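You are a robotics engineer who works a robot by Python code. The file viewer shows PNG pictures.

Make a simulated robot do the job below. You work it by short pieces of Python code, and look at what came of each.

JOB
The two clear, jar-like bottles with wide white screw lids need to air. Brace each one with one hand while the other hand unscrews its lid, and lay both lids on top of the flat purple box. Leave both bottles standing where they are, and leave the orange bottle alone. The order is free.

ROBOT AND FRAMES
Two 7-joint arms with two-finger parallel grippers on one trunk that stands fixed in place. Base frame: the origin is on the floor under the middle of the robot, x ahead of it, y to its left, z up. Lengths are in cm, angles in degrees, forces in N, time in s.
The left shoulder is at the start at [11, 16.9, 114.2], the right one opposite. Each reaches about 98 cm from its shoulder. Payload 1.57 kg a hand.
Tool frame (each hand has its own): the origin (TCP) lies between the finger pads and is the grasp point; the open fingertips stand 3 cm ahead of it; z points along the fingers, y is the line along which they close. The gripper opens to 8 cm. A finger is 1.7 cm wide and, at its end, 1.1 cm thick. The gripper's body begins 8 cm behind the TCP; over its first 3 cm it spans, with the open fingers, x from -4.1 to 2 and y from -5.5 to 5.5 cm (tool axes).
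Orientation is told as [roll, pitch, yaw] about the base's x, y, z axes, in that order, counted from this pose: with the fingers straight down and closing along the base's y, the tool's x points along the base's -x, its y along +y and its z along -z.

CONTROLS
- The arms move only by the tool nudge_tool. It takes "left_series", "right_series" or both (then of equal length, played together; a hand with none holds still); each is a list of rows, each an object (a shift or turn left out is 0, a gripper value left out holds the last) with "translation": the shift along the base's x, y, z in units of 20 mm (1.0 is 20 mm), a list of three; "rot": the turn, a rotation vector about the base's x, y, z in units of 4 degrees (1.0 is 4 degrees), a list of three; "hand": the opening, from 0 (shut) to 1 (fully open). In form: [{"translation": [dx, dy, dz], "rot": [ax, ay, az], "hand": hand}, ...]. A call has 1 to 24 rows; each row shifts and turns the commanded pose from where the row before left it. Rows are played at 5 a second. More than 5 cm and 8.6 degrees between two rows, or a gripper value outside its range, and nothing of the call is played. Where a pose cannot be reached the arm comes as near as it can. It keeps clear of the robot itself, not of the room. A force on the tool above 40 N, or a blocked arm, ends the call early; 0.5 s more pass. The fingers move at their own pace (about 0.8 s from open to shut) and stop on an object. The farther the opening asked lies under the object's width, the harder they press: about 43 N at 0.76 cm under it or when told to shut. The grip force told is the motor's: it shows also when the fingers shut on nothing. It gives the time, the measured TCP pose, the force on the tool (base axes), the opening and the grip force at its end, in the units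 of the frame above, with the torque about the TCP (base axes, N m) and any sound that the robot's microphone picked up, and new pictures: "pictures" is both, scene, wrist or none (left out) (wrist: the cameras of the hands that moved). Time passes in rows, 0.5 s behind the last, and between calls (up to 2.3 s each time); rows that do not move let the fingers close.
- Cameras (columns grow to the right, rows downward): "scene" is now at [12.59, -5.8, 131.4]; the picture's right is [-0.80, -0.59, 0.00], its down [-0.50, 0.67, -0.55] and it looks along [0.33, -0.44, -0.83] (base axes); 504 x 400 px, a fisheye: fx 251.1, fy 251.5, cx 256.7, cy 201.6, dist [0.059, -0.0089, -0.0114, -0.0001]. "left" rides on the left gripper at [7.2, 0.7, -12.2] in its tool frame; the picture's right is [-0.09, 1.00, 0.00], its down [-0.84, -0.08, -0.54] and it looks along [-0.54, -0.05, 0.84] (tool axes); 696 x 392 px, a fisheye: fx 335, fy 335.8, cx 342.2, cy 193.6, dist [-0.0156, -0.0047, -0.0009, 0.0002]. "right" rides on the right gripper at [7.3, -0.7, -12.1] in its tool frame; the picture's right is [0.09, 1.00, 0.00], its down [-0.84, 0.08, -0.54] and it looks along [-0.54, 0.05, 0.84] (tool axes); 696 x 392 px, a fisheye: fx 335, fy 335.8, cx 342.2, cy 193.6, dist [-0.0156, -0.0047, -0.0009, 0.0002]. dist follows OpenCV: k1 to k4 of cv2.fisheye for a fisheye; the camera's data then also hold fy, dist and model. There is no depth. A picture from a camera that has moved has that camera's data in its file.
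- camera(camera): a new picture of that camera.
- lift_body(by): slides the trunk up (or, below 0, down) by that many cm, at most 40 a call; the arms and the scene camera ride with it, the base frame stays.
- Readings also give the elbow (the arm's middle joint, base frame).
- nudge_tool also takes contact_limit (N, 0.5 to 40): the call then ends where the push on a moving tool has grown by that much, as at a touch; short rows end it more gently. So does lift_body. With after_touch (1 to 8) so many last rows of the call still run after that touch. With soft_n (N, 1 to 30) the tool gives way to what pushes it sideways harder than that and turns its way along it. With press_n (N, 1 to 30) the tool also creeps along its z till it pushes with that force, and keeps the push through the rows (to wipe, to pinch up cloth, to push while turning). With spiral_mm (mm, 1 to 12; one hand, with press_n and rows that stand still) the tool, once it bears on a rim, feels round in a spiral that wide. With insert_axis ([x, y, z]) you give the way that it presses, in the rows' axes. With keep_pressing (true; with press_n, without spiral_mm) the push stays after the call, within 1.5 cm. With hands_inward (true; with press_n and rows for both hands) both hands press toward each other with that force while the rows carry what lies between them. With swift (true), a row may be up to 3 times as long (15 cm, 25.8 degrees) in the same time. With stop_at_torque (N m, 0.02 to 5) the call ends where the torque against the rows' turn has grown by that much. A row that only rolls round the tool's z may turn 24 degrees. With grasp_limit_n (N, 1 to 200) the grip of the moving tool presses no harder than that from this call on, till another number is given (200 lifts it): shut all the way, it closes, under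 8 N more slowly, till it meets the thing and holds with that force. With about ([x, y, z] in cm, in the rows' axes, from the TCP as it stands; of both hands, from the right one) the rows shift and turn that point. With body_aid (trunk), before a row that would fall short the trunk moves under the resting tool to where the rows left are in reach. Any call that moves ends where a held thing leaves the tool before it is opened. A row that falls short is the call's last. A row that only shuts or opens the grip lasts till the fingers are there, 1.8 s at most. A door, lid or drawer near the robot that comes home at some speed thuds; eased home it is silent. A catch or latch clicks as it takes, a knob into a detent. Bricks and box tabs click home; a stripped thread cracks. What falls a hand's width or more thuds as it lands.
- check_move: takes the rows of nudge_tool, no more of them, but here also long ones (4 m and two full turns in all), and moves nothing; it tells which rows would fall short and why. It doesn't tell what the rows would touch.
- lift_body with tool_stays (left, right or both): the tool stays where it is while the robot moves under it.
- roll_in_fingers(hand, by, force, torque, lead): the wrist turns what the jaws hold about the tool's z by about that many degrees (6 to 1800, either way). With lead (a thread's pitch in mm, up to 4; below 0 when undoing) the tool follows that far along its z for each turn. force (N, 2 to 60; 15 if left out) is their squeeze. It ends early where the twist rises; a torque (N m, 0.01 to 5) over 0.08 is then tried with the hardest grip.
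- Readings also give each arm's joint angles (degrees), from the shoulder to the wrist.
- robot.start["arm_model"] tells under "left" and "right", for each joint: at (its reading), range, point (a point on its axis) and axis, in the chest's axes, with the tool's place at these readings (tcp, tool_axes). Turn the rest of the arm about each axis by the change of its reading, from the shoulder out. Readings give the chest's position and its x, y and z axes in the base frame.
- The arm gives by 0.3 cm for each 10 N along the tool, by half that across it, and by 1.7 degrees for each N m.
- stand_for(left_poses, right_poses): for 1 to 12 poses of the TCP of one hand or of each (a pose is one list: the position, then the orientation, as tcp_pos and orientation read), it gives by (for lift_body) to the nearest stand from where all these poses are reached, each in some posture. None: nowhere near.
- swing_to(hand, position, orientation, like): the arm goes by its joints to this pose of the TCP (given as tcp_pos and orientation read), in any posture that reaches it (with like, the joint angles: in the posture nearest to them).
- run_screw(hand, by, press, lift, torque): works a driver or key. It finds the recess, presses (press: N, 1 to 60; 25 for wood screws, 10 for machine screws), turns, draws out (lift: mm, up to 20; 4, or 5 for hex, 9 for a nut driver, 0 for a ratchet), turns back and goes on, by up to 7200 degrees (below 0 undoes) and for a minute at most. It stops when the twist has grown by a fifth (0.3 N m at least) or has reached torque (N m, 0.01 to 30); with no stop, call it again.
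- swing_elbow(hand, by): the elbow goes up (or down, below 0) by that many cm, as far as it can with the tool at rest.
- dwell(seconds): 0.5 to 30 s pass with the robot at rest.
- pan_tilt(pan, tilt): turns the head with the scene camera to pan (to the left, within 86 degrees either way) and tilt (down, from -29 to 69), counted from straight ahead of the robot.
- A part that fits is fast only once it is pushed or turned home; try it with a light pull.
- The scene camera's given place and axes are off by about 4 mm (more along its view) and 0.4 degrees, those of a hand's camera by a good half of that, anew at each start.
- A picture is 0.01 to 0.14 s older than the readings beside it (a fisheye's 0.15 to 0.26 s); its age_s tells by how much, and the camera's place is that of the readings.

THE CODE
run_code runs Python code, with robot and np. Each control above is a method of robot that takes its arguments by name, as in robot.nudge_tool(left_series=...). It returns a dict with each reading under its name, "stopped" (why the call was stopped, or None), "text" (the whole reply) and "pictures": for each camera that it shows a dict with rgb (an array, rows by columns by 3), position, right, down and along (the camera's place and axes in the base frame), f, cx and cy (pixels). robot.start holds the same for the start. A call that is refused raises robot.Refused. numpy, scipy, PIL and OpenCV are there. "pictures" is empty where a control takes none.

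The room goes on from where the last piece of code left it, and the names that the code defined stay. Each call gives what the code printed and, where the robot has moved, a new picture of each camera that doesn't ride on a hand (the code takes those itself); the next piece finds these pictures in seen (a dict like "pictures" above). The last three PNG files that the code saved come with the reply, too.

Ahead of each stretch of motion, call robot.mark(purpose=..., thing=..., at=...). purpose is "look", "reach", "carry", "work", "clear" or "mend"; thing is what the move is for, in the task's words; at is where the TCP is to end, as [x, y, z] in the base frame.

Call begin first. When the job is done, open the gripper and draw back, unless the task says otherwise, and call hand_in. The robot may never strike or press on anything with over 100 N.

Request:
begin()

```text
The code runs in /workdir/runs/start0.
time_s: 0.0
left_tcp_pos: [50.85, 8.45, 39.09]
left_orientation: [0.0, 0.0, -0.1]
left_force: [0.5, 0.4, -0.1]
left_ft_torque: [-0.02, 0.01, -0.01]
left_opening: 7.99
left_grasp_force: 0.1
left_joint angles: [-3.3, 26.9, -6.2, -16.8, -8.2, -4.6, 23.5]
left_elbow: [46.77, 9.83, 83.08]
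right_tcp_pos: [47.63, -31.19, 47.09]
right_orientation: [-0.1, 0.1, 0.0]
right_force: [0.5, 0.0, -0.2]
right_ft_torque: [0.03, -0.02, -0.01]
right_opening: 7.99
right_grasp_force: 0.1
right_joint angles: [16.1, 4.4, 6.6, 24.9, 14.0, -37.5, -13.7]
right_elbow: [28.66, -26.46, 70.42]
trunk travel left (down, up): [-45.6, 43.4]
chest position: [0.12, -0.13, 105.6]
chest axes: [[1.0, 0.0, -0.0026], [0.0, 1.0, 0.0006], [0.0026, -0.0006, 1.0]]
head pan, tilt: [-53.5, 56.5]
at 0 s; pictures: scene
```

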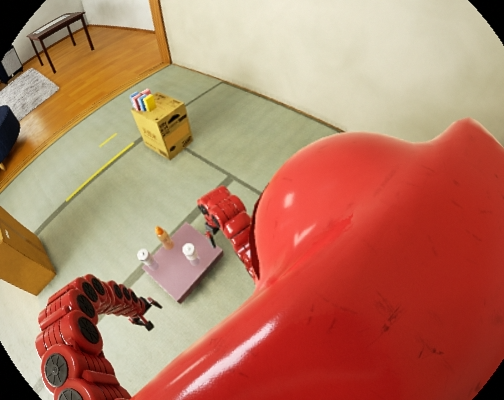

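```python
import cv2
from PIL import Image
print(robot.start.keys())
print(robot.start['arm_model'])
def save(p,name,scale=2,crop=None):
    im=p['rgb']
    if crop is not None:
        x0,y0,x1,y1=crop
        im=im[y0:y1,x0:x1]
    im=cv2.resize(np.ascontiguousarray(im),None,fx=scale,fy=scale,interpolation=cv2.INTER_CUBIC)
    Image.fromarray(im).save(name)
s0=robot.start['pictures']['scene']
print({k:v for k,v in s0.items() if k!='rgb'})
robot.mark(purpose="look",thing="bottles and purple box",at=[50.85, 8.45, 39.09])
r=robot.pan_tilt(pan=-10,tilt=64)
s1=r['pictures']['scene']
print(r['text'])
l1=robot.camera(camera='left')['pictures']['left']
r1=robot.camera(camera='right')['pictures']['right']
save(s1,'s.png',2);save(l1,'l.png',2);save(r1,'r.png',2)
```

```text
dict_keys(['stopped', 'text', 'time_s', 'left_tcp_pos', 'left_orientation', 'left_force', 'left_ft_torque', 'left_opening', 'left_grasp_force', 'left_joint angles', 'left_elbow', 'right_tcp_pos', 'right_orientation', 'right_force', 'right_ft_torque', 'right_opening', 'right_grasp_force', 'right_joint angles', 'right_elbow', 'trunk travel left (down, up)', 'chest position', 'chest axes', 'head pan, tilt', 'pictures', 'arm_model'])
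{'left': {'at': [-3.33, 26.95, -6.17, -16.8, -8.22, -4.63, 23.51], 'range': [[-141.0, 141.0], [-24.0, 37.0], [-36.0, 36.0], [-17.0, 37.0], [-164.0, 164.0], [-39.0, 39.0], [-172.0, 172.0]], 'point': [[10.7, 17.0, 8.58], [18.0, 16.57, -8.43], [29.28, 15.29, -10.23], [46.6, 10.05, -22.41], [47.89, 9.5, -28.0], [50.45, 8.41, -44.7], [50.47, 8.4, -50.7]], 'axis': [[-0.0026, 0.0006, 1.0], [-0.1742, -2.9949, 0.0012], [0.3124, -0.0174, 1.9754], [-1.0703, -3.8518, 0.1354], [-0.2247, 0.0965, 0.9696], [-1.1965, -2.7511, -0.0034], [-0.0046, 0.0008, 1.0]], 'slides': [False, False, False, False, False, False, False], 'tcp': [50.54, 8.39, -66.2], 'tool_axes': [[-1.0, -0.0001, -0.0046], [-0.0001, 1.0, -0.0008], [0.0046, -0.0008, -1.0]]}, 'right': {'at': [16.1, 4.42, 6.62, 24.88, 13.97, -37.47, -13.74], 'range': [[-141.0, 141.0], [-24.0, 37.0], [-36.0, 36.0], [-17.0, 37.0], [-164.0, 164.0], [-39.0, 39.0], [-172.0, 172.0]], 'point': [[10.7, -16.87, 8.59], [12.03, -17.25, -11.33], [14.4, -18.63, -22.5], [28.46, -26.55, -34.99], [33.62, -27.81, -32.78], [47.34, -31.17, -36.7], [47.36, -31.17, -42.7]], 'axis': [[0.0026, -0.0006, -1.0], [-0.832, -2.8823, -0.0006], [-1.8691, 0.5396, -0.464], [-1.284, -3.6823, 0.8901], [0.8964, -0.2194, 0.3852], [-0.713, -2.914, -0.001], [0.0042, -0.0007, -1.0]], 'slides': [False, False, False, False, False, False, False], 'tcp': [47.43, -31.18, -58.2], 'tool_axes': [[-1.0, 0.0001, -0.0042], [0.0001, 1.0, -0.0007], [0.0042, -0.0007, -1.0]]}}
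{'position': array([ 12.59,  -5.8 , 131.4 ]), 'right': array([-0.8039, -0.5948,  0.0018]), 'down': array([-0.4972,  0.6704, -0.5507]), 'along': array([ 0.3264, -0.4436, -0.8347]), 'f': 251.1, 'cx': 256.7, 'cy': 201.6, 'fy': 251.5, 'dist': array([ 0.059 , -0.0089, -0.0114, -0.0001]), 'model': 'fisheye', 'age_s': 0.206}
time_s: 1.5
left_tcp_pos: [50.88, 8.45, 39.09]
left_orientation: [0.0, 0.1, -0.1]
left_force: [-0.4, 0.0, 0.2]
left_ft_torque: [0.01, 0.01, -0.02]
left_opening: 7.99
left_grasp_force: 0.1
left_joint angles: [-3.3, 26.9, -6.2, -16.7, -8.2, -4.7, 23.5]
left_elbow: [46.77, 9.83, 83.08]
right_tcp_pos: [47.67, -31.22, 47.07]
right_orientation: [0.0, 0.1, 0.0]
right_force: [-0.2, -0.3, 0.3]
right_ft_torque: [-0.01, -0.02, 0.03]
right_opening: 7.99
right_grasp_force: 0.1
right_joint angles: [16.1, 4.5, 6.6, 24.8, 14.0, -37.4, -13.8]
right_elbow: [29.06, -26.81, 70.52]
trunk travel left (down, up): [-45.6, 43.4]
chest position: [0.12, -0.13, 105.6]
chest axes: [[1.0, 0.0, -0.0026], [0.0, 1.0, 0.0005], [0.0026, -0.0005, 1.0]]
head pan, tilt: [-10.1, 63.9]
at 2 s; pictures: scene, s.png, l.png, r.png
```

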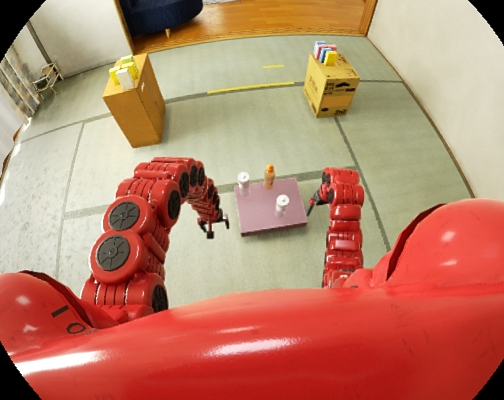

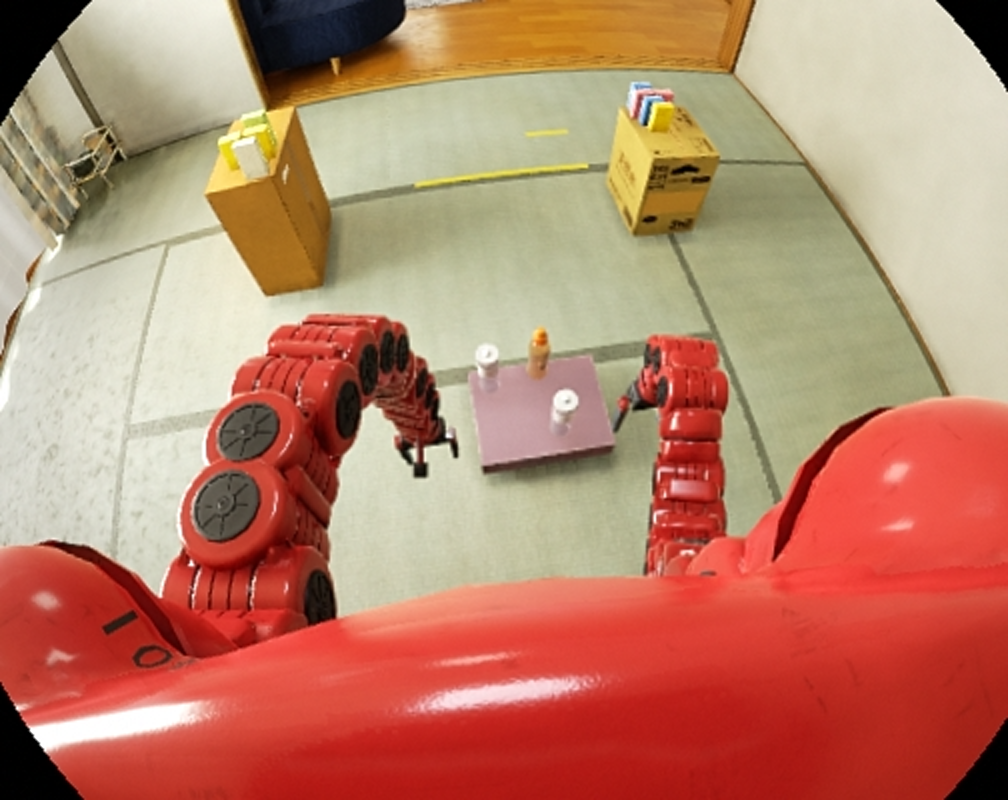

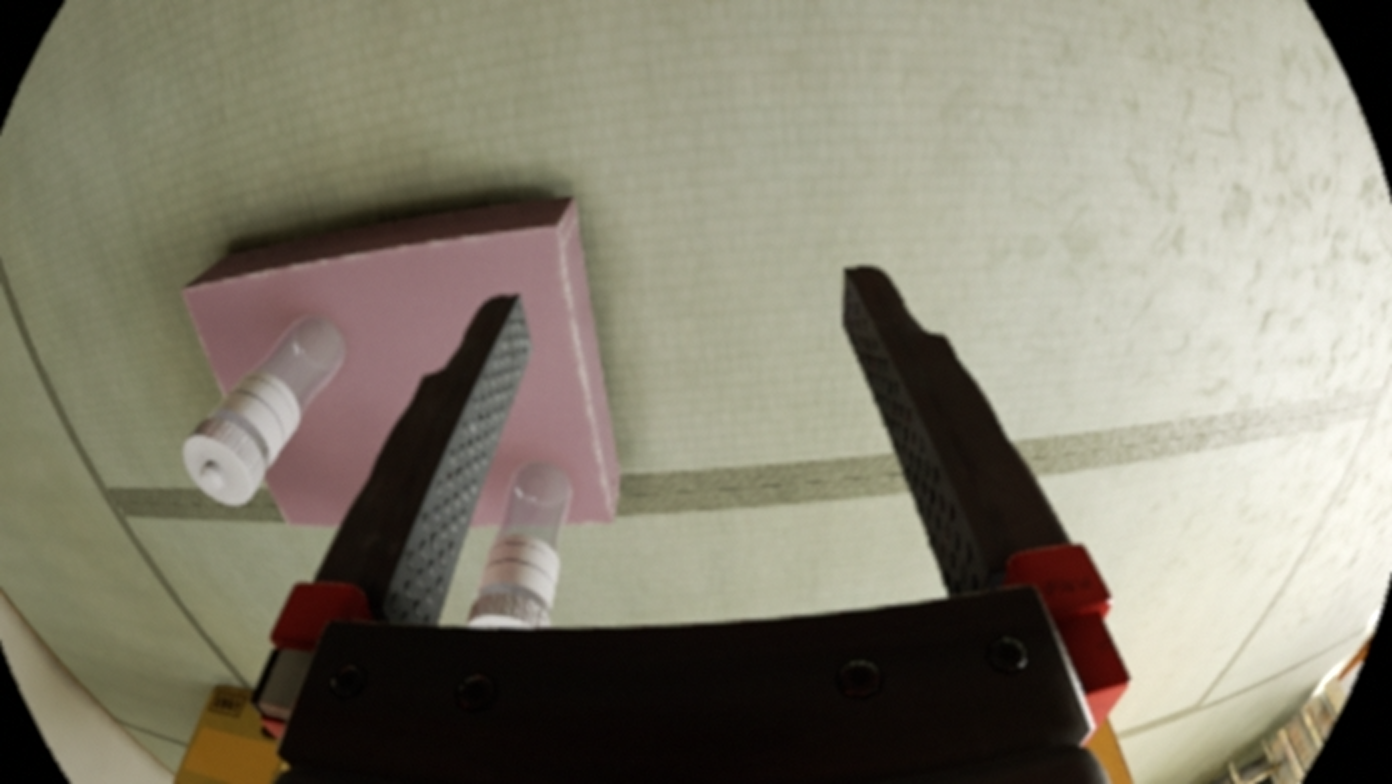

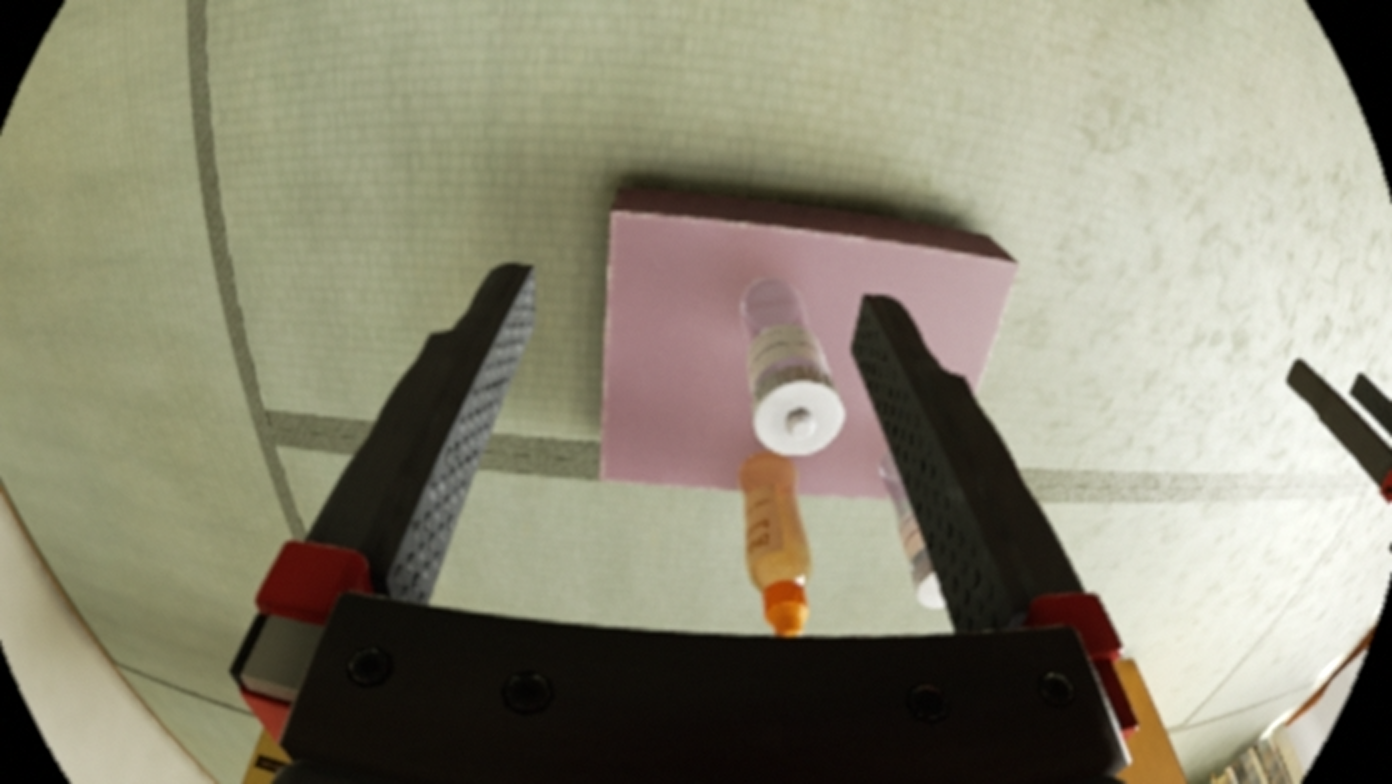

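```python
from scipy.spatial.transform import Rotation as Rot
from scipy.optimize import least_squares
np.set_printoptions(precision=2,suppress=True,linewidth=150)
def KD(p):
    return np.array([[p['f'],0,p['cx']],[0,p['fy'],p['cy']],[0,0,1.]]),np.array(p['dist'],float)
def CR(p):
    return np.array([p['right'],p['down'],p['along']]).T
def ray(p,uv):
    K,D=KD(p)
    xd=(uv[0]-K[0,2])/K[0,0]; yd=(uv[1]-K[1,2])/K[1,1]
    td=np.hypot(xd,yd); t=td
    for _ in range(30):
        f=t*(1+D[0]*t**2+D[1]*t**4+D[2]*t**6+D[3]*t**8)-td
        t-=f/(1+3*D[0]*t**2+5*D[1]*t**4+7*D[2]*t**6+9*D[3]*t**8)
    v=np.array([np.sin(t)*xd/td,np.sin(t)*yd/td,np.cos(t)])
    d=CR(p)@v
    return np.array(p['position'],float),d/np.linalg.norm(d)
def proj(p,P):
    P=np.atleast_2d(np.array(P,float))
    K,D=KD(p)
    v=(P-np.array(p['position']))@CR(p)
    r=np.hypot(v[:,0],v[:,1])+1e-12
    t=np.arctan2(r,v[:,2])
    td=t*(1+D[0]*t**2+D[1]*t**4+D[2]*t**6+D[3]*t**8)
    return np.c_[K[0,2]+K[0,0]*td*v[:,0]/r,K[1,2]+K[1,1]*td*v[:,1]/r]
def tri(obs):
    A=np.zeros((3,3));b=np.zeros(3)
    for p,uv in obs:
        o,d=ray(p,uv);M=np.eye(3)-np.outer(d,d);A+=M;b+=M@o
    X=np.linalg.solve(A,b)
    res=least_squares(lambda X:np.concatenate([proj(p,X)[0]-uv for p,uv in obs]),X)
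    return res.x,res.fun
def onz(p,uv,z):
    o,d=ray(p,uv);return o+d*(z-o[2])/d[2]
def zoom(p,crop,scale,name=None,pts=None,grid=10):
    x0,y0,x1,y1=crop
    im=cv2.resize(np.ascontiguousarray(p['rgb'][y0:y1,x0:x1]),None,fx=scale,fy=scale,interpolation=cv2.INTER_CUBIC)
    f=lambda u,v:(int(round((u-x0+.5)*scale-.5)),int(round((v-y0+.5)*scale-.5)))
    if grid:
        for u in range(-(-x0//grid)*grid,x1,grid):
            a=f(u,y0)[0];cv2.line(im,(a,0),(a,8),(255,255,0),1)
            if u%(2*grid)==0: cv2.putText(im,str(u),(a-12,22),0,.4,(0,0,255),1)
        for v in range(-(-y0//grid)*grid,y1,grid):
            a=f(x0,v)[1];cv2.line(im,(0,a),(8,a),(255,255,0),1)
            if v%(2*grid)==0: cv2.putText(im,str(v),(10,a+4),0,.4,(0,0,255),1)
    if pts is not None:
        for uv in proj(p,pts):
            cv2.circle(im,f(*uv),1,(0,255,0),-1)
    if name: Image.fromarray(im).save(name)
    return im
zoom(s1,(220,150,330,250),9,'s.png');zoom(l1,(80,80,330,330),4,'l.png');zoom(r1,(280,80,530,330),4,'r.png')
```

```text
at 2 s; pictures: s.png, l.png, r.png
```

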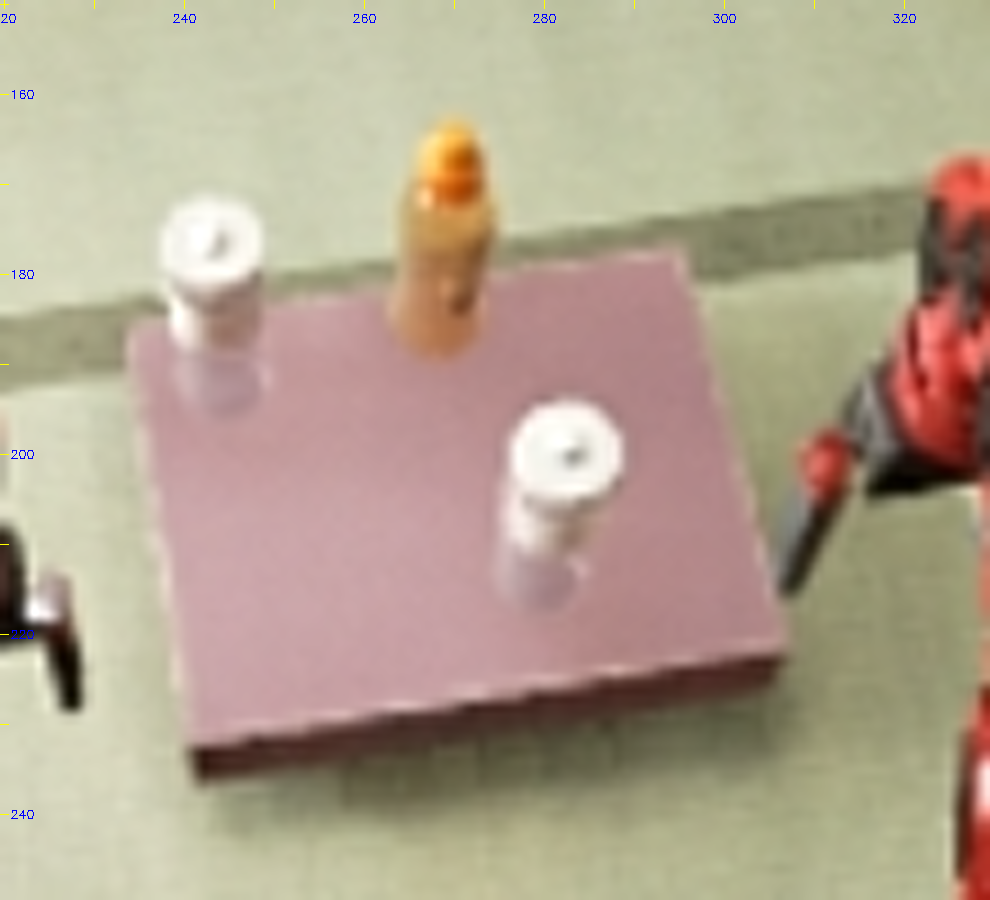

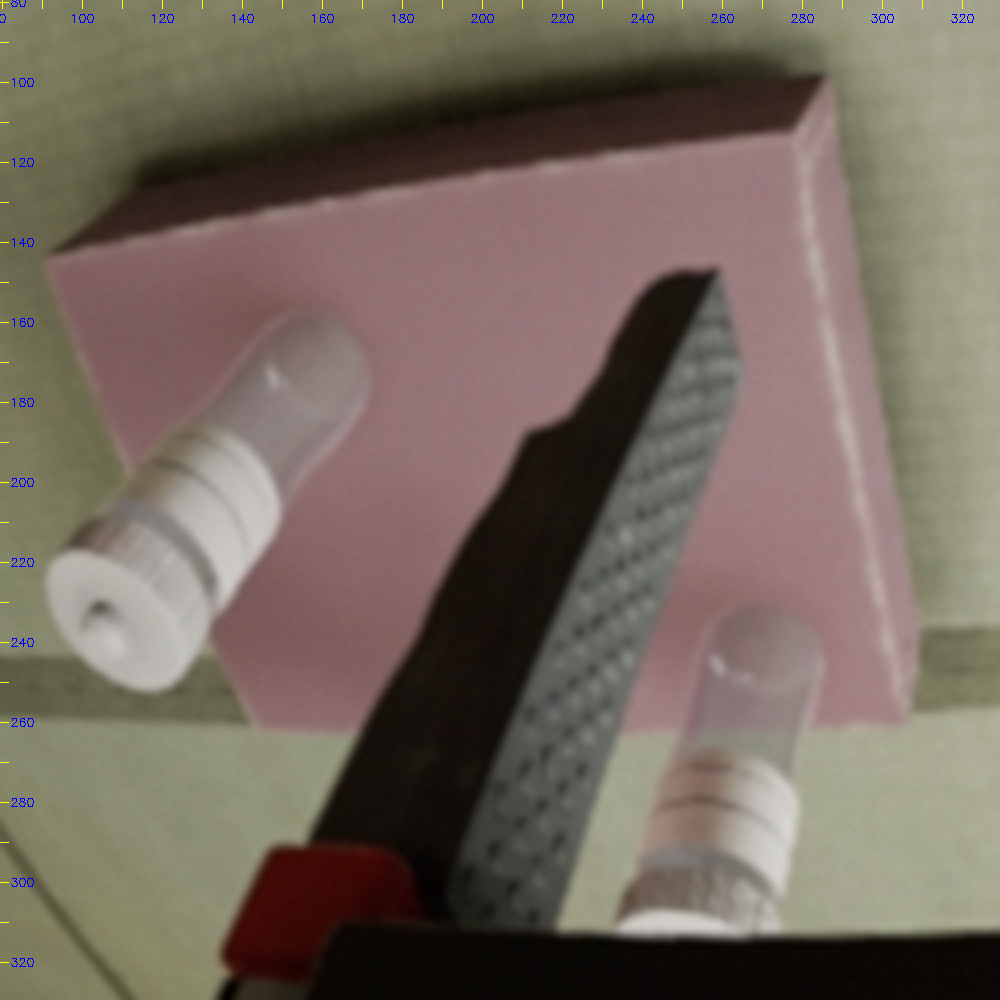

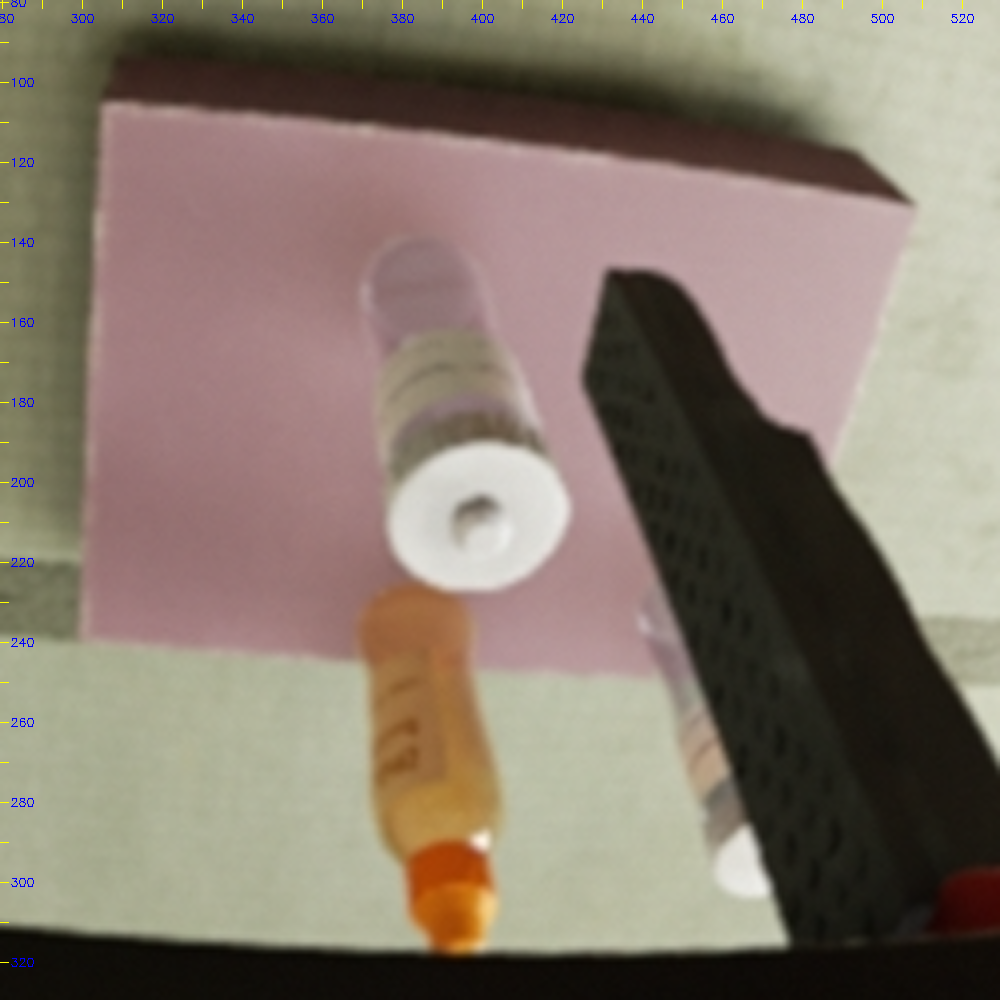

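```python
def Z(crop,scale):
    return lambda a,b:np.array([crop[0]+(a+.5)/scale-.5,crop[1]+(b+.5)/scale-.5])
S=Z((220,150),9);L=Z((80,80),4);Rr=Z((280,80),4)
pts={
'near-left':[(s1,S(188,745)),(l1,L(797,133)),(r1,Rr(916,205))],
'near-right':[(s1,S(790,648)),(l1,L(45,257)),(r1,Rr(103,102))],
'far-left':[(s1,S(127,328)),(l1,L(905,724))],
'far-right':[(s1,S(680,248)),(l1,L(255,728)),(r1,Rr(80,640))],
'near-left-bot':[(s1,S(197,783)),(l1,L(828,73)),(r1,Rr(857,152))],
'lidA':[(s1,S(567,451)),(l1,L(116,620)),(r1,Rr(478,516))],
'baseA':[(s1,S(541,575)),(l1,L(318,365)),(r1,Rr(420,282))],
'baseB':[(s1,S(222,380)),(l1,L(768,645))],
'lidB':[(s1,S(212,245)),(r1,Rr(770,858))],
'orange base':[(s1,S(436,325)),(r1,Rr(415,625))],
}
for k,o in pts.items(): print(k,*tri(o))
for k in ['near-left','near-right','far-right','lidA','baseA']: print(k,*tri(pts[k][1:]))
```

```text
near-left [57.13 -0.81  8.89] [ 0.97 -0.5   0.23  0.19  0.19 -0.38]
near-right [ 57.04 -36.15   8.31] [ 0.48 -0.62  0.38  1.3   0.23 -1.37]
far-left [83.7  -1.08  9.36] [1.03 0.51 0.31 0.19]
far-right [ 83.94 -36.2    9.05] [ 0.76 -0.03  0.28  2.1   0.2  -1.98]
near-left-bot [57.1  -0.78  2.04] [ 0.65 -0.5   0.22  0.56  0.24 -0.85]
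lidA [ 63.83 -22.49  25.26] [ 0.48 -0.34  0.23  1.56  0.14 -1.64]
baseA [ 63.67 -22.53   8.9 ] [ 0.57 -0.06  0.13  0.27  0.13 -0.27]
baseB [79.02 -6.29  9.05] [1.06 0.89 0.31 0.29]
lidB [80.05 -6.34 25.51] [ 0.62 -1.65  0.32 -0.5 ]
orange base [ 81.84 -19.79   9.09] [ 0.45 -1.19  0.25 -0.38]
near-left [57.14 -0.84  8.9 ] [ 0.03  0.28  0.07 -0.36]
near-right [ 57.05 -36.17   8.31] [ 0.33  1.39  0.1  -1.29]
far-right [ 83.94 -36.23   9.05] [ 0.17  2.09  0.02 -1.99]
lidA [ 63.83 -22.51  25.26] [ 0.17  1.6   0.03 -1.61]
baseA [ 63.67 -22.55   8.9 ] [ 0.04  0.28  0.02 -0.29]
at 2 s; pictures: none, as the robot has not moved
```

```python
A=np.array([63.8,-22.5]);B=np.array([79.5,-6.3])
for pitch in (-75,-60,-45):
  for yaw in (-30,-50,-70):
    out=[]
    for nm,P in (('A',A),('B',B)):
        r=robot.stand_for(left_poses=[[P[0],P[1],17,0,pitch,yaw]])
        out.append(r['text'].replace('\n',' '))
    print(pitch,yaw,out)
for nm,P in (('A',A),('B',B)):
  for yaw in (-60,0,60):
    r=robot.stand_for(right_poses=[[P[0],P[1],26,0,0,yaw],[P[0],P[1],33,0,0,yaw]])
    print(nm,yaw,r['text'])
print(robot.stand_for(right_poses=[[71,-30,12,0,0,0]])['text'])
```

```text
-75 -30 ['by: -40.0', 'by: None']
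-75 -50 ['by: -40.0', 'by: None']
-75 -70 ['by: -40.0', 'by: None']
-60 -30 ['by: -40.0', 'by: -40.0']
-60 -50 ['by: -40.0', 'by: None']
-60 -70 ['by: -40.0', 'by: None']
-45 -30 ['by: -40.0', 'by: -40.0']
-45 -50 ['by: -40.0', 'by: None']
-45 -70 ['by: -40.0', 'by: None']
A -60 by: -40.0
A 0 by: -40.0
A 60 by: -40.0
B -60 by: None
B 0 by: None
B 60 by: None
by: None
at 2 s; pictures: scene
```

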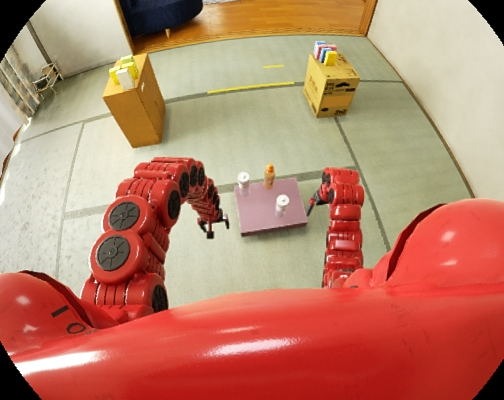

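```python
R0=np.diag([-1.,1,-1])
def Rori(o): return Rot.from_euler('xyz',o,degrees=True)
def tool_axes(o): return Rori(o).as_matrix()@R0
def row(dp=(0,0,0),dr=(0,0,0),hand=None):
    d={'translation':[float(x)/2 for x in dp],'rot':[float(x)/4 for x in dr]}
    if hand is not None: d['hand']=float(hand)
    return d
def delta(p0,o0,p1,o1):
    return np.array(p1,float)-np.array(p0,float),np.degrees((Rori(o1)*Rori(o0).inv()).as_rotvec())
st=robot.camera(camera='scene'); print(st.keys())
cur={'left':([50.88,8.45,39.09],[0,0,0]),'right':([47.67,-31.22,47.07],[0,0,0])}
def chk(hand,poses,dz=0):
    p,o=cur[hand];rows=[]
    for q in poses:
        p1=np.array(q[:3],float)+[0,0,dz];o1=q[3:]
        rows.append(row(*delta(p,o,p1,o1)));p,o=p1,o1
    return robot.check_move(**{hand+'_series':rows})
r=chk('right',[[B[0],B[1],26,0,0,0]],45);print(r)
r=chk('left',[[B[0],B[1],26,0,0,0]],45);print(r)
r=chk('right',[[A[0],A[1],26,0,0,0]],45);print(r['text'])
r=chk('left',[[A[0],A[1],17,0,-60,-40]],45);print(r['text'])
r=chk('left',[[B[0],B[1],17,0,-60,-25]],45);print(r['text'])
```

```text
dict_keys(['stopped', 'text', 'taken', 'pictures'])
{'stopped': None, 'text': "right hand would fall short: row 1 (row 1: the arm can't take that pose from this posture; short by 11.1 cm and 0.0 degrees; no clear posture reaches the last pose from here; it does with the tool turned by [21.0, -21.0, 0.0] degrees about the base axes; with body_aid the robot looks for a place from which the rows are in reach)", 'right hand would fall short': "row 1 (row 1: the arm can't take that pose from this posture; short by 11.1 cm and 0.0 degrees; no clear posture reaches the last pose from here; it does with the tool turned by [21.0, -21.0, 0.0] degrees about the base axes; with body_aid the robot looks for a place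 from which the rows are in reach)", 'pictures': {}}
{'stopped': None, 'text': "left hand would fall short: row 1 (row 1: the arm can't take that pose from this posture; short by 18.3 cm and 0.0 degrees; no clear posture reaches the last pose from here; it does with the tool turned by [0.0, -30.0, 0.0] degrees about the base axes; with body_aid the robot looks for a place from which the rows are in reach)", 'left hand would fall short': "row 1 (row 1: the arm can't take that pose from this posture; short by 18.3 cm and 0.0 degrees; no clear posture reaches the last pose from here; it does with the tool turned by [0.0, -30.0, 0.0] degrees about the base axes; with body_aid the robot looks for a place from which the rows are in reach)", 'pictures': {}}
right hand would fall short: row 1 (row 1: joint 3, 6 at its end (1 is at the shoulder); short by 5.1 cm and 0.0 degrees; another posture of the arm reaches the last pose; with body_aid the robot looks for a place from which the rows are in reach)
every row is in reach
every row is in reach
at 2 s; pictures: scene
```

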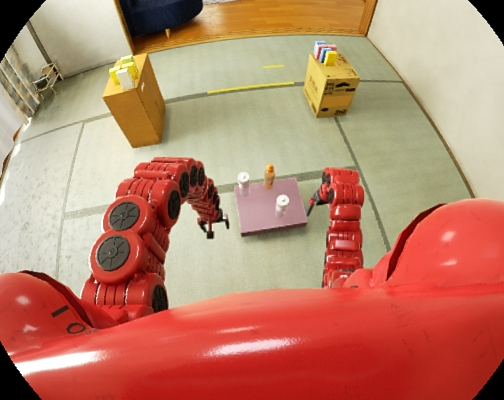

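```python
AM=robot.start['arm_model']
def rx(a): c,s=np.cos(a),np.sin(a);return np.array([[1,0,0],[0,c,-s],[0,s,c]])
def ry(a): c,s=np.cos(a),np.sin(a);return np.array([[c,0,s],[0,1,0],[-s,0,c]])
def rz(a): c,s=np.cos(a),np.sin(a);return np.array([[c,-s,0],[s,c,0],[0,0,1]])
PAR=np.array([8.48,5.77,5.77,5.77,5.77,5.77,5.77,5.5,5.77,6.0,15.5])
def fk(hand,q,par=None,full=False):
    par=PAR if par is None else par
    sg=1 if hand=='left' else -1
    q=np.radians(q);p=np.array(AM[hand]['point'][0],float);R=ry(-0.0026)@rx(-0.0006)@rz(sg*q[0])
    P=[p.copy()];key=[p.copy()]
    def adv(l):
        nonlocal p
        p=p-R[:,2]*l;P.append(p.copy())
    for i in range(3): adv(par[0] if i==0 else par[1]);R=R@ry(-q[1])
    key.append(p)
    for i in range(2): adv(par[2] if i==0 else par[3]);R=R@rx(sg*q[2])
    key.append(p)
    for i in range(4): adv(par[4] if i==0 else par[5]);R=R@ry(-q[3])
    key.append(p)
    adv(par[6]);R=R@rz(sg*q[4]);key.append(p)
    for i in range(3): adv(par[7] if i==0 else par[8]);R=R@ry(-q[5])
    key.append(p)
    adv(par[9]);R=R@rz(sg*q[6]);key.append(p)
    adv(par[10]);key.append(p)
    if full: return p,R@R0,np.array(key),np.array(P)
    return p,R@R0
def resid(par):
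    return np.concatenate([(fk(h,AM[h]['at'],par,True)[2]-np.array(AM[h]['point']+[AM[h]['tcp']])).ravel() for h in AM])
o=least_squares(resid,PAR);PAR=o.x;print(PAR,np.abs(o.fun).max())
for h in AM: print(fk(h,AM[h]['at']))
```

```text
[ 8.5   5.76  5.76  5.75  5.76  5.76  5.76  5.45  5.76  6.   15.5 ] 0.008535375941034928
(array([ 50.54,   8.39, -66.2 ]), array([[-1., -0.,  0.],
       [-0.,  1., -0.],
       [-0., -0., -1.]]))
(array([ 47.43, -31.19, -58.2 ]), array([[-1.,  0.,  0.],
       [ 0.,  1., -0.],
       [-0., -0., -1.]]))
at 2 s; pictures: none, as the robot has not moved
```

```python
CH=np.array([0.12,-0.13,105.6]);CA=np.array(robot.start['chest axes'])
print(CA@fk('left',AM['left']['at'])[0]+CH, CA.T@fk('left',AM['left']['at'])[0]+CH, robot.start['left_tcp_pos'])
print(CA@fk('right',AM['right']['at'])[0]+CH, CA.T@fk('right',AM['right']['at'])[0]+CH, robot.start['right_tcp_pos'])
RNG=np.array(AM['left']['range'])
def fkb(hand,q,dz,full=False):
    o=fk(hand,q,None,full)
    off=CH+[0.15,0.15,-0.3-dz]
    if full: return o[0]+off,o[1],o[2]+off,o[3]+off
    return o[0]+off,o[1]
def ik(hand,p,R,dz,q0,margin=0.5,w=0.003):
    p=np.array(p,float);q0=np.clip(np.array(q0,float),RNG[:,0]+margin+1e-3,RNG[:,1]-margin-1e-3)
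    def f(q):
        pp,RR=fkb(hand,q,dz)
        return np.r_[pp-p,np.degrees(Rot.from_matrix(RR@R.T).as_rotvec()),w*(q-q0)]
    o=least_squares(f,q0,bounds=(RNG[:,0]+margin,RNG[:,1]-margin),max_nfev=80)
    return o.x,np.linalg.norm(o.fun[:6])
def Rt(tilt,yaw): return tool_axes([0,-tilt,yaw])
for dz in (35,40,45):
  for tilt in (0,20,30,40,50):
    out=[]
    for yaw in (-70,-50,-30,-10,10,30,50,70,90):
        q,e=ik('right',[B[0],B[1],24.5]-1.5*Rt(tilt,yaw)[:,2],Rt(tilt,yaw),dz,[-8,30,0,-3,0,-15,0])
        out.append(e)
    print(dz,tilt,np.array(out))
```

```text
[50.83  8.22 39.53] [50.49  8.3  39.27] [50.85, 8.45, 39.09]
[ 47.7  -31.35  47.54] [ 47.4  -31.28  47.26] [47.63, -31.19, 47.09]
35 0 [8.23 8.23 8.23 8.23 8.23 8.23 8.23 8.23 8.23]
35 20 [7.54 4.84 2.57 1.05 0.56 1.19 2.81 5.16 7.88]
35 30 [7.88 3.92 0.48 0.   0.   0.   0.86 4.39 8.38]
35 40 [8.68 3.6  0.   0.   0.   0.   0.01 4.21 9.31]
35 50 [ 9.88  3.9   0.    0.    0.    0.    0.01  4.63 10.63]
40 0 [7.37 7.37 7.37 7.37 7.37 7.37 7.37 7.37 7.37]
40 20 [6.55 3.8  1.47 0.   0.   0.06 1.72 4.12 6.9 ]
40 30 [6.77 2.72 0.   0.   0.   0.   0.   3.2  7.28]
40 40 [7.41 2.2  0.   0.   0.   0.   0.   2.82 8.06]
40 50 [8.43 2.27 0.   0.   0.   0.   0.   3.02 9.2 ]
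45 0 [6.84 6.84 6.84 6.84 6.84 6.84 6.84 6.84 6.84]
45 20 [5.9  3.11 0.75 0.   0.   0.   1.01 3.44 6.26]
45 30 [6.   1.87 0.   0.   0.   0.   0.   2.36 6.52]
45 40 [6.47 1.15 0.03 0.   0.13 0.   0.   1.79 7.13]
45 50 [7.29 0.98 0.01 0.37 1.8  0.08 0.01 1.74 8.08]
at 2 s; pictures: none, as the robot has not moved
```

```python
zoom(s1,(150,150,260,260),9,'s.png')
def ring(c,z,r,n=40):
    a=np.linspace(0,2*np.pi,n,endpoint=False);return np.c_[c[0]+r*np.cos(a),c[1]+r*np.sin(a),np.full(n,z)]
def model(c): return np.vstack([ring(c,25.25,2.85),ring(c,23.1,2.85),ring(c,17,2.7),ring(c,9,2.4)])
zoom(l1,(80,145,190,260),8,'l.png',model(A));zoom(r1,(350,125,450,235),8,'r.png',model(A))
```

```text
at 2 s; pictures: s.png, l.png, r.png
```

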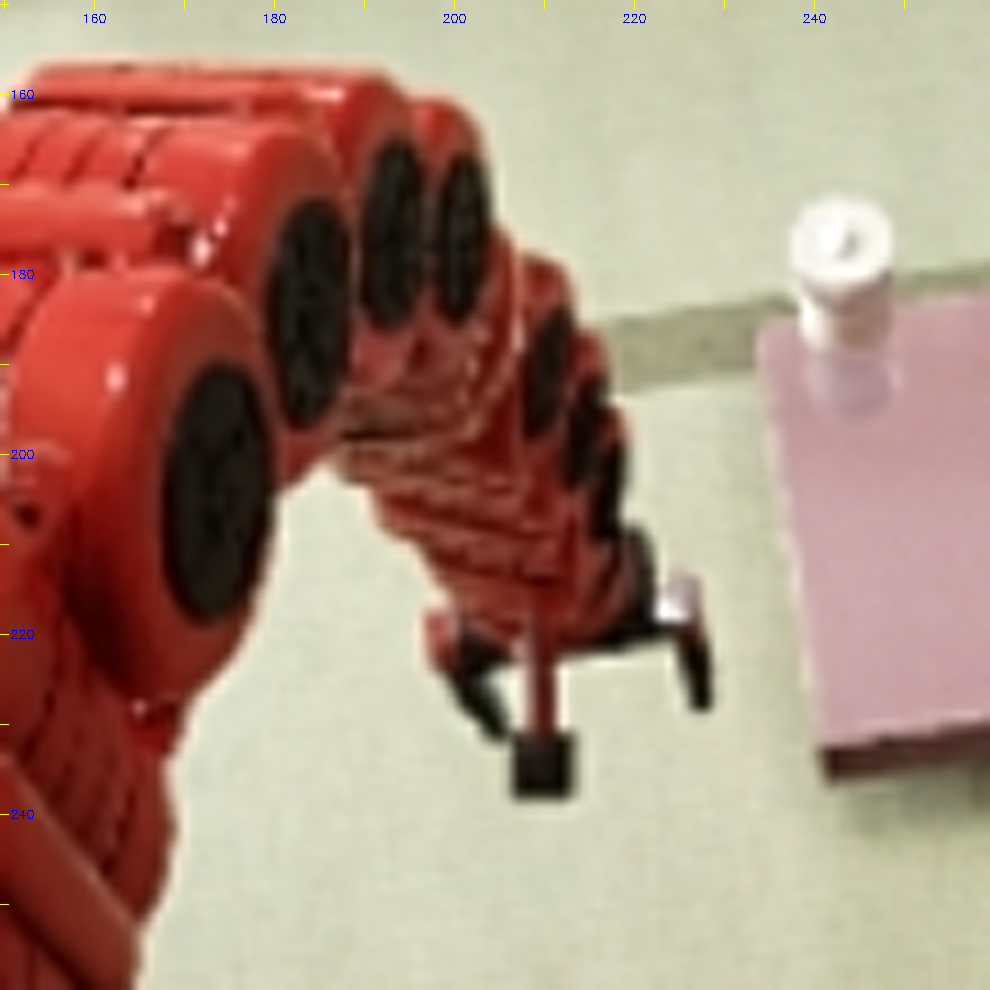

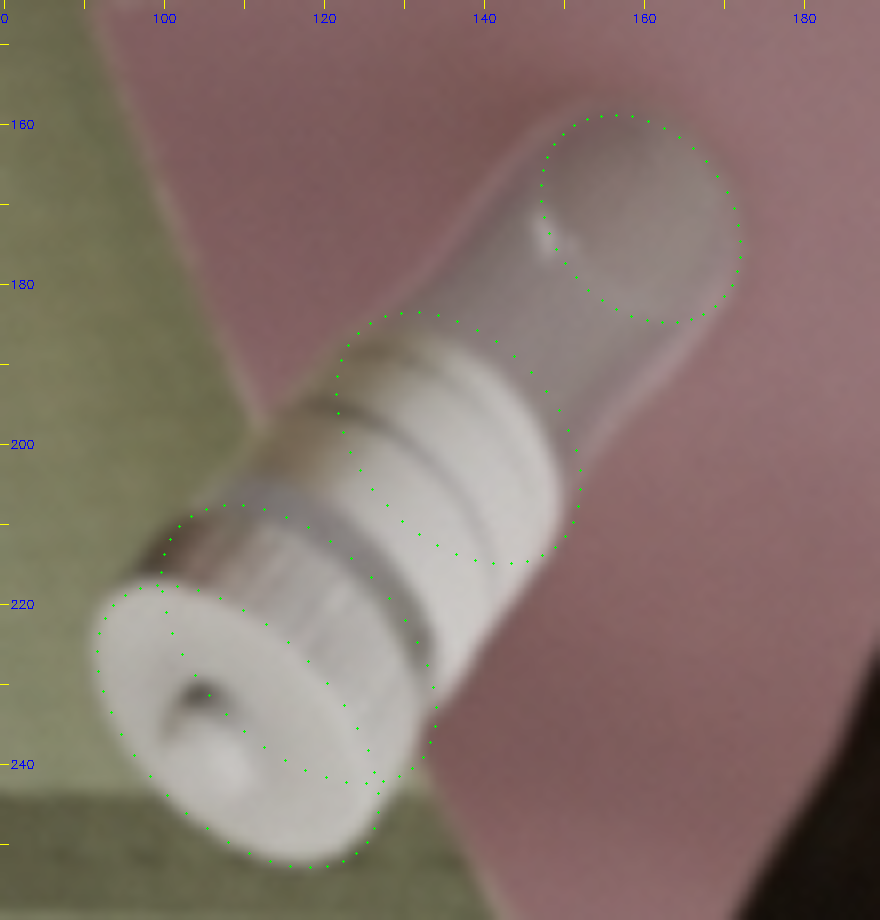

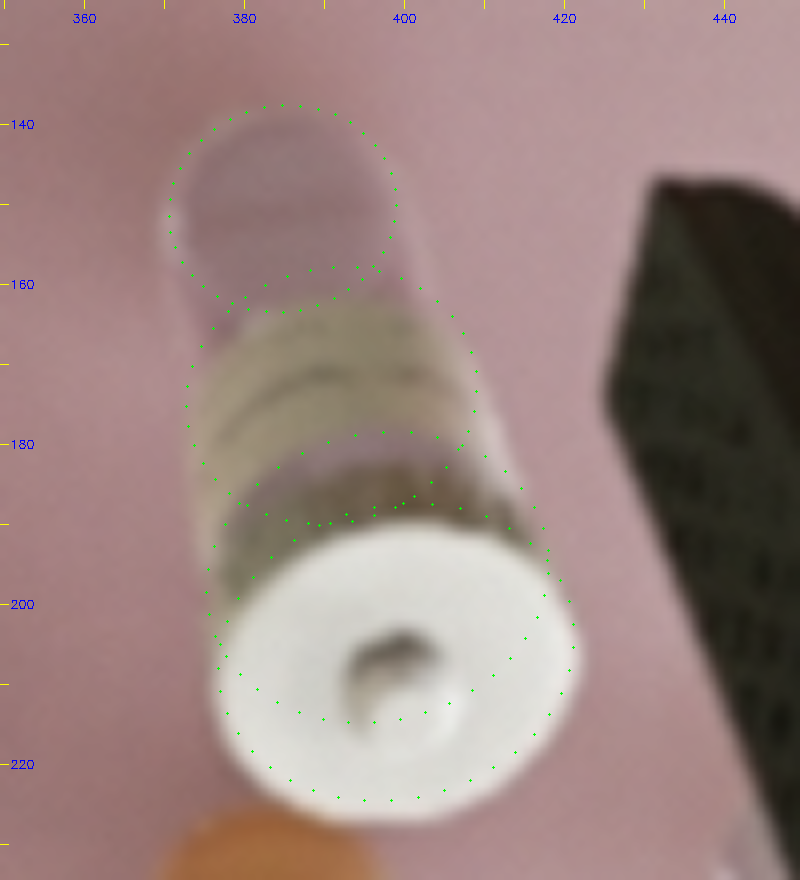

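```python
def show(hand,p,tilt,yaw,dzs=(25,30,35,40,45)):
    sg=1 if hand=='left' else -1
    sh=np.array([10.9,sg*16.9]);az=np.degrees(np.arctan2(p[1]-sh[1],p[0]-sh[0]))
    print(hand,p,tilt,yaw)
    for dz in dzs:
        s=''
        for q0 in ([sg*az,12,0,20,0,-30,0],[sg*az,35,0,-12,0,-10,0]):
            q,e=ik(hand,p,Rt(tilt,yaw),dz,q0);s+=f'  {np.round(q).astype(int)} e={e:.1f}'
        print('  ',dz,s)
show('right',[63.8,-22.5,26.5],0,0)
show('right',[63.8,-22.5,32],0,0)
show('right',[62,-11,12],0,0)
show('right',[67,-11,12],0,0)
show('right',[78.6,-6.3,25.7],35,9)
show('left',[63.8,-22.5,17],70,-50)
show('left',[79.5,-6.3,17],70,-25)
show('left',[79.5,-6.3,17],70,-40)
```

```text
right [63.8, -22.5, 26.5] 0 0
   25   [  6  16   0  13   0 -33  -6] e=0.0  [  8  30  -1 -12   0 -15  -5] e=0.0
   30   [  6  16   0  16   1 -37  -6] e=0.0  [  7  34  -1 -15   0 -14  -6] e=0.0
   35   [-18  16  20  16  28 -38  -2] e=0.0  [ 33  36 -22 -14  18 -17  -1] e=0.0
   40   [-35  18  32  12  36 -38  -6] e=0.0  [ 53  36 -34  -7  20 -23   7] e=0.0
   45   [-44  22  35   9  24 -38 -15] e=0.3  [ 57  36 -35  -4  19 -27  10] e=0.6
right [63.8, -22.5, 32] 0 0
   25   [  6  16   0  17   1 -38  -6] e=0.0  [  7  34   0 -15   0 -14  -6] e=0.0
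   30   [-20  16  22  15  30 -38  -2] e=0.0  [ 37  36 -25 -13  19 -18   0] e=0.0
   35   [-36  18  32  12  35 -38  -7] e=0.0  [ 54  36 -35  -7  19 -24   8] e=0.0
   40   [-44  23  35   9  22 -38 -16] e=0.4  [ 58  36 -35  -4  19 -28  10] e=0.7
   45   [-46  28  35   7   6 -38 -22] e=0.5  [ 60  36 -35   0  19 -32  12] e=0.8
right [62, -11, 12] 0 0
   25   [ -7  19   0   0   0 -19   7] e=2.7  [ -7  19   0   0   0 -19   7] e=2.7
   30   [ -7  19   0   2   0 -22   6] e=0.0  [ -7  21   0  -1   1 -19   6] e=0.0
   35   [ -6  15   0  12   0 -30   7] e=0.0  [ -8  28   1 -11   0 -14   6] e=0.0
   40   [ -6  14   0  16  -1 -35   6] e=0.0  [ -8  32   1 -15   0 -12   6] e=0.0
   45   [  4  14 -10  18 -16 -38   2] e=0.0  [-22  35  14 -16 -12 -13   5] e=0.0
right [67, -11, 12] 0 0
   25   [ -6  19   0   0   0 -19   6] e=6.5  [ -6  19   0   0   0 -19   6] e=6.5
   30   [ -6  21   0   0   0 -21   6] e=3.8  [ -6  21   0   0   0 -21   6] e=3.8
   35   [ -6  22   0   0   0 -23   6] e=1.5  [ -6  22   0   0   0 -23   6] e=1.5
   40   [ -7  21   0   6   0 -28   6] e=0.0  [ -7  27   1  -5   0 -21   5] e=0.0
   45   [ -6  19   0  11   0 -34   6] e=0.0  [ -7  32   1 -10   0 -18   5] e=0.0
right [78.6, -6.3, 25.7] 35 9
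   25   [-9 22  0 -1  0 -9  0] e=0.2  [-9 22  0 -1  0 -9  0] e=0.2
   30   [ -9  17   0   9   0 -18   0] e=0.0  [ -9  29   0 -11   0  -3   0] e=0.0
   35   [ -9  17   0  13   0 -22   0] e=0.0  [ -8  33   0 -14   1  -2   0] e=0.0
   40   [ -9  17   0  16   0 -26   0] e=0.0  [  0  36  -8 -16   6  -3   2] e=0.0
   45   [ -9  18   0  17   0 -29   0] e=0.0  [ 32  36 -31  -9   7 -10  20] e=0.0
left [63.8, -22.5, 17] 70 -50
   25   [ -31   15    1   -2  147  -12 -159] e=5.1  [-31  15   1  -2 -33  12  21] e=5.1
   30   [ -30   16    1   -2  144  -12 -156] e=1.4  [-30  16   1  -2 -36  12  24] e=1.4
   35   [ -20   11   -5    7   96   -7 -112] e=0.0  [-27  23  -1 -12 -26  17   9] e=0.0
   40   [-24   9  -3  13  56  -8 -66] e=0.0  [-10  27 -13 -16 -16  18   1] e=0.0
   45   [-31   8   2  17  41 -11 -41] e=0.0  [ 10  29 -29 -16  -2  16  -1] e=0.0
left [79.5, -6.3, 17] 70 -25
   25   [-16  16   0  -2 -17  10  12] e=8.8  [-16  16   0  -2 -17  10  12] e=8.8
   30   [-16  17   0  -2 -19   9  14] e=5.4  [-16  17   0  -2 -19   9  14] e=5.4
   35   [ -16   18    0   -2  158   -8 -163] e=2.1  [-16  18   0  -2 -22   8  17] e=2.1
   40   [ -16   16    0    5  116   -3 -119] e=0.1  [-10  23  -3  -8 -14  11   7] e=0.0
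   45   [-11  13  -3  11  31  -5 -37] e=0.0  [-11  29  -3 -15 -10  15   4] e=0.0
left [79.5, -6.3, 17] 70 -40
   25   [ -11   17    1   -2  128  -12 -145] e=10.2  [-11  17   1  -2 -52  12  35] e=10.2
   30   [ -10   18    1   -2  124  -12 -140] e=6.8  [-10  18   1  -2 -56  12  39] e=6.8
   35   [ -10   19    1   -2  119  -11 -135] e=3.6  [-10  19   1  -2 -60  11  44] e=3.6
   40   [ -10   20    1   -2  113  -11 -128] e=0.7  [-10  20   1  -2 -66  11  50] e=0.7
   45   [ -1  16  -4   7  67 -10 -82] e=0.0  [  0  16  -5   7  67 -10 -83] e=0.0
at 2 s; pictures: none, as the robot has not moved
```

```python
ST=dict(robot.start)
ST['left_tcp_pos']=[50.88,8.45,39.09];ST['right_tcp_pos']=[47.67,-31.22,47.07]
def upd(r,quiet=False):
    global ST
    if 'left_tcp_pos' in r or 'right_tcp_pos' in r: ST.update({k:v for k,v in r.items() if k!='pictures'})
    if not quiet: print(r['text'])
    if r['stopped']: print('STOPPED',r['stopped'])
    return r
def pose(h): return np.array(ST[h+'_tcp_pos'],float),np.array(ST[h+'_orientation'],float)
def prof(n,ramp=2):
    w=np.ones(n)
    for i in range(min(ramp,n//2)):
        w[i]=w[-1-i]=(i+1)/(ramp+1)
    return w/w.sum()
def lin(dp,dr,n,hand=None,ramp=2):
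    return [row(np.array(dp)*w,np.array(dr)*w,hand) for w in prof(n,ramp)]
def to(h,p,o,n,hand=None,ramp=2):
    return lin(*delta(*pose(h),p,o),n,hand,ramp)
oLA=[0,-65,-40];zLA=tool_axes(oLA)[:,2]
gLA=np.r_[A,15]-1.0*zLA;pLA=gLA-9*zLA
print(gLA,pLA)
show('left',gLA,65,-40,(30,31,32,33));show('left',pLA,65,-40,(30,31,32,33))
show('right',np.r_[A,26.6],0,0,(30,31,32,33));show('right',np.r_[A,31],0,0,(30,31,32,33))
DZ=32
Ls=to('left',pLA+[0,0,DZ],oLA,20);Rs=to('right',np.r_[A,47.5],[0,0,-150],20)
print(robot.check_move(left_series=Ls,right_series=Rs)['text'])
print(robot.check_move(left_series=Ls+[row(),row(9*zLA),row(),row()],right_series=Rs+[row([0,0,31+DZ-47.5]),row([0,0,-4.4]),row(dr=[0,0,150]),row(dr=[0,0,155])])['text'])
```

```text
[ 63.11 -21.92  15.42] [ 56.86 -16.67  19.23]
left [ 63.11 -21.92  15.42] 65 -40
   30   [-35  16   0  -2 -11   9   8] e=0.5  [-35  16   0  -2 -11   9   8] e=0.5
   31   [-33  14  -1   1 -15   6  10] e=0.0  [-33  18  -1  -5  -9  11   5] e=0.0
   32   [ -36   12    0    4  155   -4 -157] e=0.1  [-34  20  -1  -9  -7  13   3] e=0.0
   33   [ -31   11   -2    7  129   -2 -135] e=0.1  [-34  22  -1 -11  -7  14   2] e=0.0
left [ 56.86 -16.67  19.23] 65 -40
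   30   [-46   3   7  16  13  -3   1] e=0.0  [ 13  22 -24 -16   2  19 -20] e=0.0
   31   [-45   3   6  17  13  -4   0] e=0.0  [ 18  22 -27 -16   4  18 -23] e=0.0
   32   [-43   3   6  18  12  -5  -1] e=0.0  [ 23  22 -30 -16   6  18 -25] e=0.0
   33   [-42   2   5  19  12  -6  -1] e=0.0  [ 28  22 -33 -16   7  17 -26] e=0.0
right [ 63.8 -22.5  26.6] 0 0
   30   [  6  16   0  16   1 -37  -6] e=0.0  [  7  34  -1 -15   0 -14  -6] e=0.0
   31   [  6  16   0  17   1 -38  -6] e=0.0  [  7  35   0 -16   0 -14  -6] e=0.0
   32   [ -2  16   7  17  11 -38  -4] e=0.0  [  6  35   0 -16   0 -14  -6] e=0.0
   33   [ -9  16  13  17  19 -38  -2] e=0.0  [ 10  36  -4 -16   4 -14  -6] e=0.0
right [ 63.8 -22.5  31. ] 0 0
   30   [-16  16  19  16  27 -38  -2] e=0.0  [ 28  36 -19 -15  16 -16  -3] e=0.0
   31   [-20  16  22  15  30 -38  -2] e=0.0  [ 37  36 -25 -13  19 -18   0] e=0.0
   32   [-23  16  24  15  33 -38  -2] e=0.0  [ 42  36 -29 -11  20 -19   2] e=0.0
   33   [-27  17  27  14  35 -38  -3] e=0.0  [ 46  36 -31 -10  20 -20   4] e=0.0
left hand would fall short: row 16, 17, 18, 19, 20 (row 16: joint 3, 4, 5 at its end (1 is at the shoulder); short by 1.1 cm and 3.0 degrees; another posture of the arm reaches the last pose; with body_aid the robot looks for a place from which the rows are in reach)
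left hand would fall short: row 16, 17, 18, 19, 20, 21, 22, 23, 24 (row 16: joint 3, 4, 5 at its end (1 is at the shoulder); short by 1.1 cm and 3.0 degrees; another posture of the arm reaches the last pose; with body_aid the robot looks for a place from which the rows are in reach)
at 2 s; pictures: scene
```

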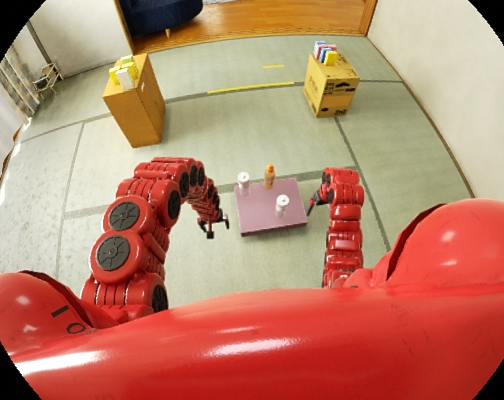

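```python
def ori_of(R): return Rot.from_matrix(R@R0).as_euler('xyz',degrees=True)
def jrows(h,q0,q1,n,dz=0,hand=None):
    s=np.r_[0,np.cumsum(prof(n))];rows=[];P=[]
    ps=[fkb(h,np.array(q0)+(np.array(q1)-np.array(q0))*t,dz) for t in s]
    for (p0,Ra),(p1,Rb) in zip(ps[:-1],ps[1:]):
        rows.append(row(p1-p0,np.degrees(Rot.from_matrix(Rb@Ra.T).as_rotvec()),hand))
    return rows,np.array([p for p,_ in ps])
DZ=31.5
hA=np.array([np.cos(np.radians(-40)),np.sin(np.radians(-40)),0])
pLA=gLA-7*hA+[0,0,0.5]
qp,e=ik('left',pLA,Rt(65,-40),DZ,[-20,24,-8,-15,-5,17,0]);print(pLA,qp,e)
Ls,P=jrows('left',ST['left_joint angles'],qp,20);print(P[::3])
print(robot.check_move(left_series=Ls,right_series=Rs)['text'])
print(robot.check_move(left_series=Ls+[row(),row(gLA-pLA),row(),row()],right_series=Rs+[row([0,0,31+DZ-47.5]),row([0,0,-4.4]),row(dr=[0,0,150]),row(dr=[0,0,155])])['text'])
```

```text
[ 57.74 -17.42  15.92] [ -8.43  22.63 -13.77 -16.5   -1.09  20.02 -10.91] 0.002404666011039418
[[ 50.68   8.39  39.01]
 [ 52.4    5.39  38.45]
 [ 54.62   0.75  38.36]
 [ 56.33  -3.93  39.17]
 [ 57.46  -8.46  40.82]
 [ 57.99 -12.65  43.22]
 [ 57.9  -16.33  46.28]]
every row is in reach
every row is in reach
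at 2 s; pictures: scene
```

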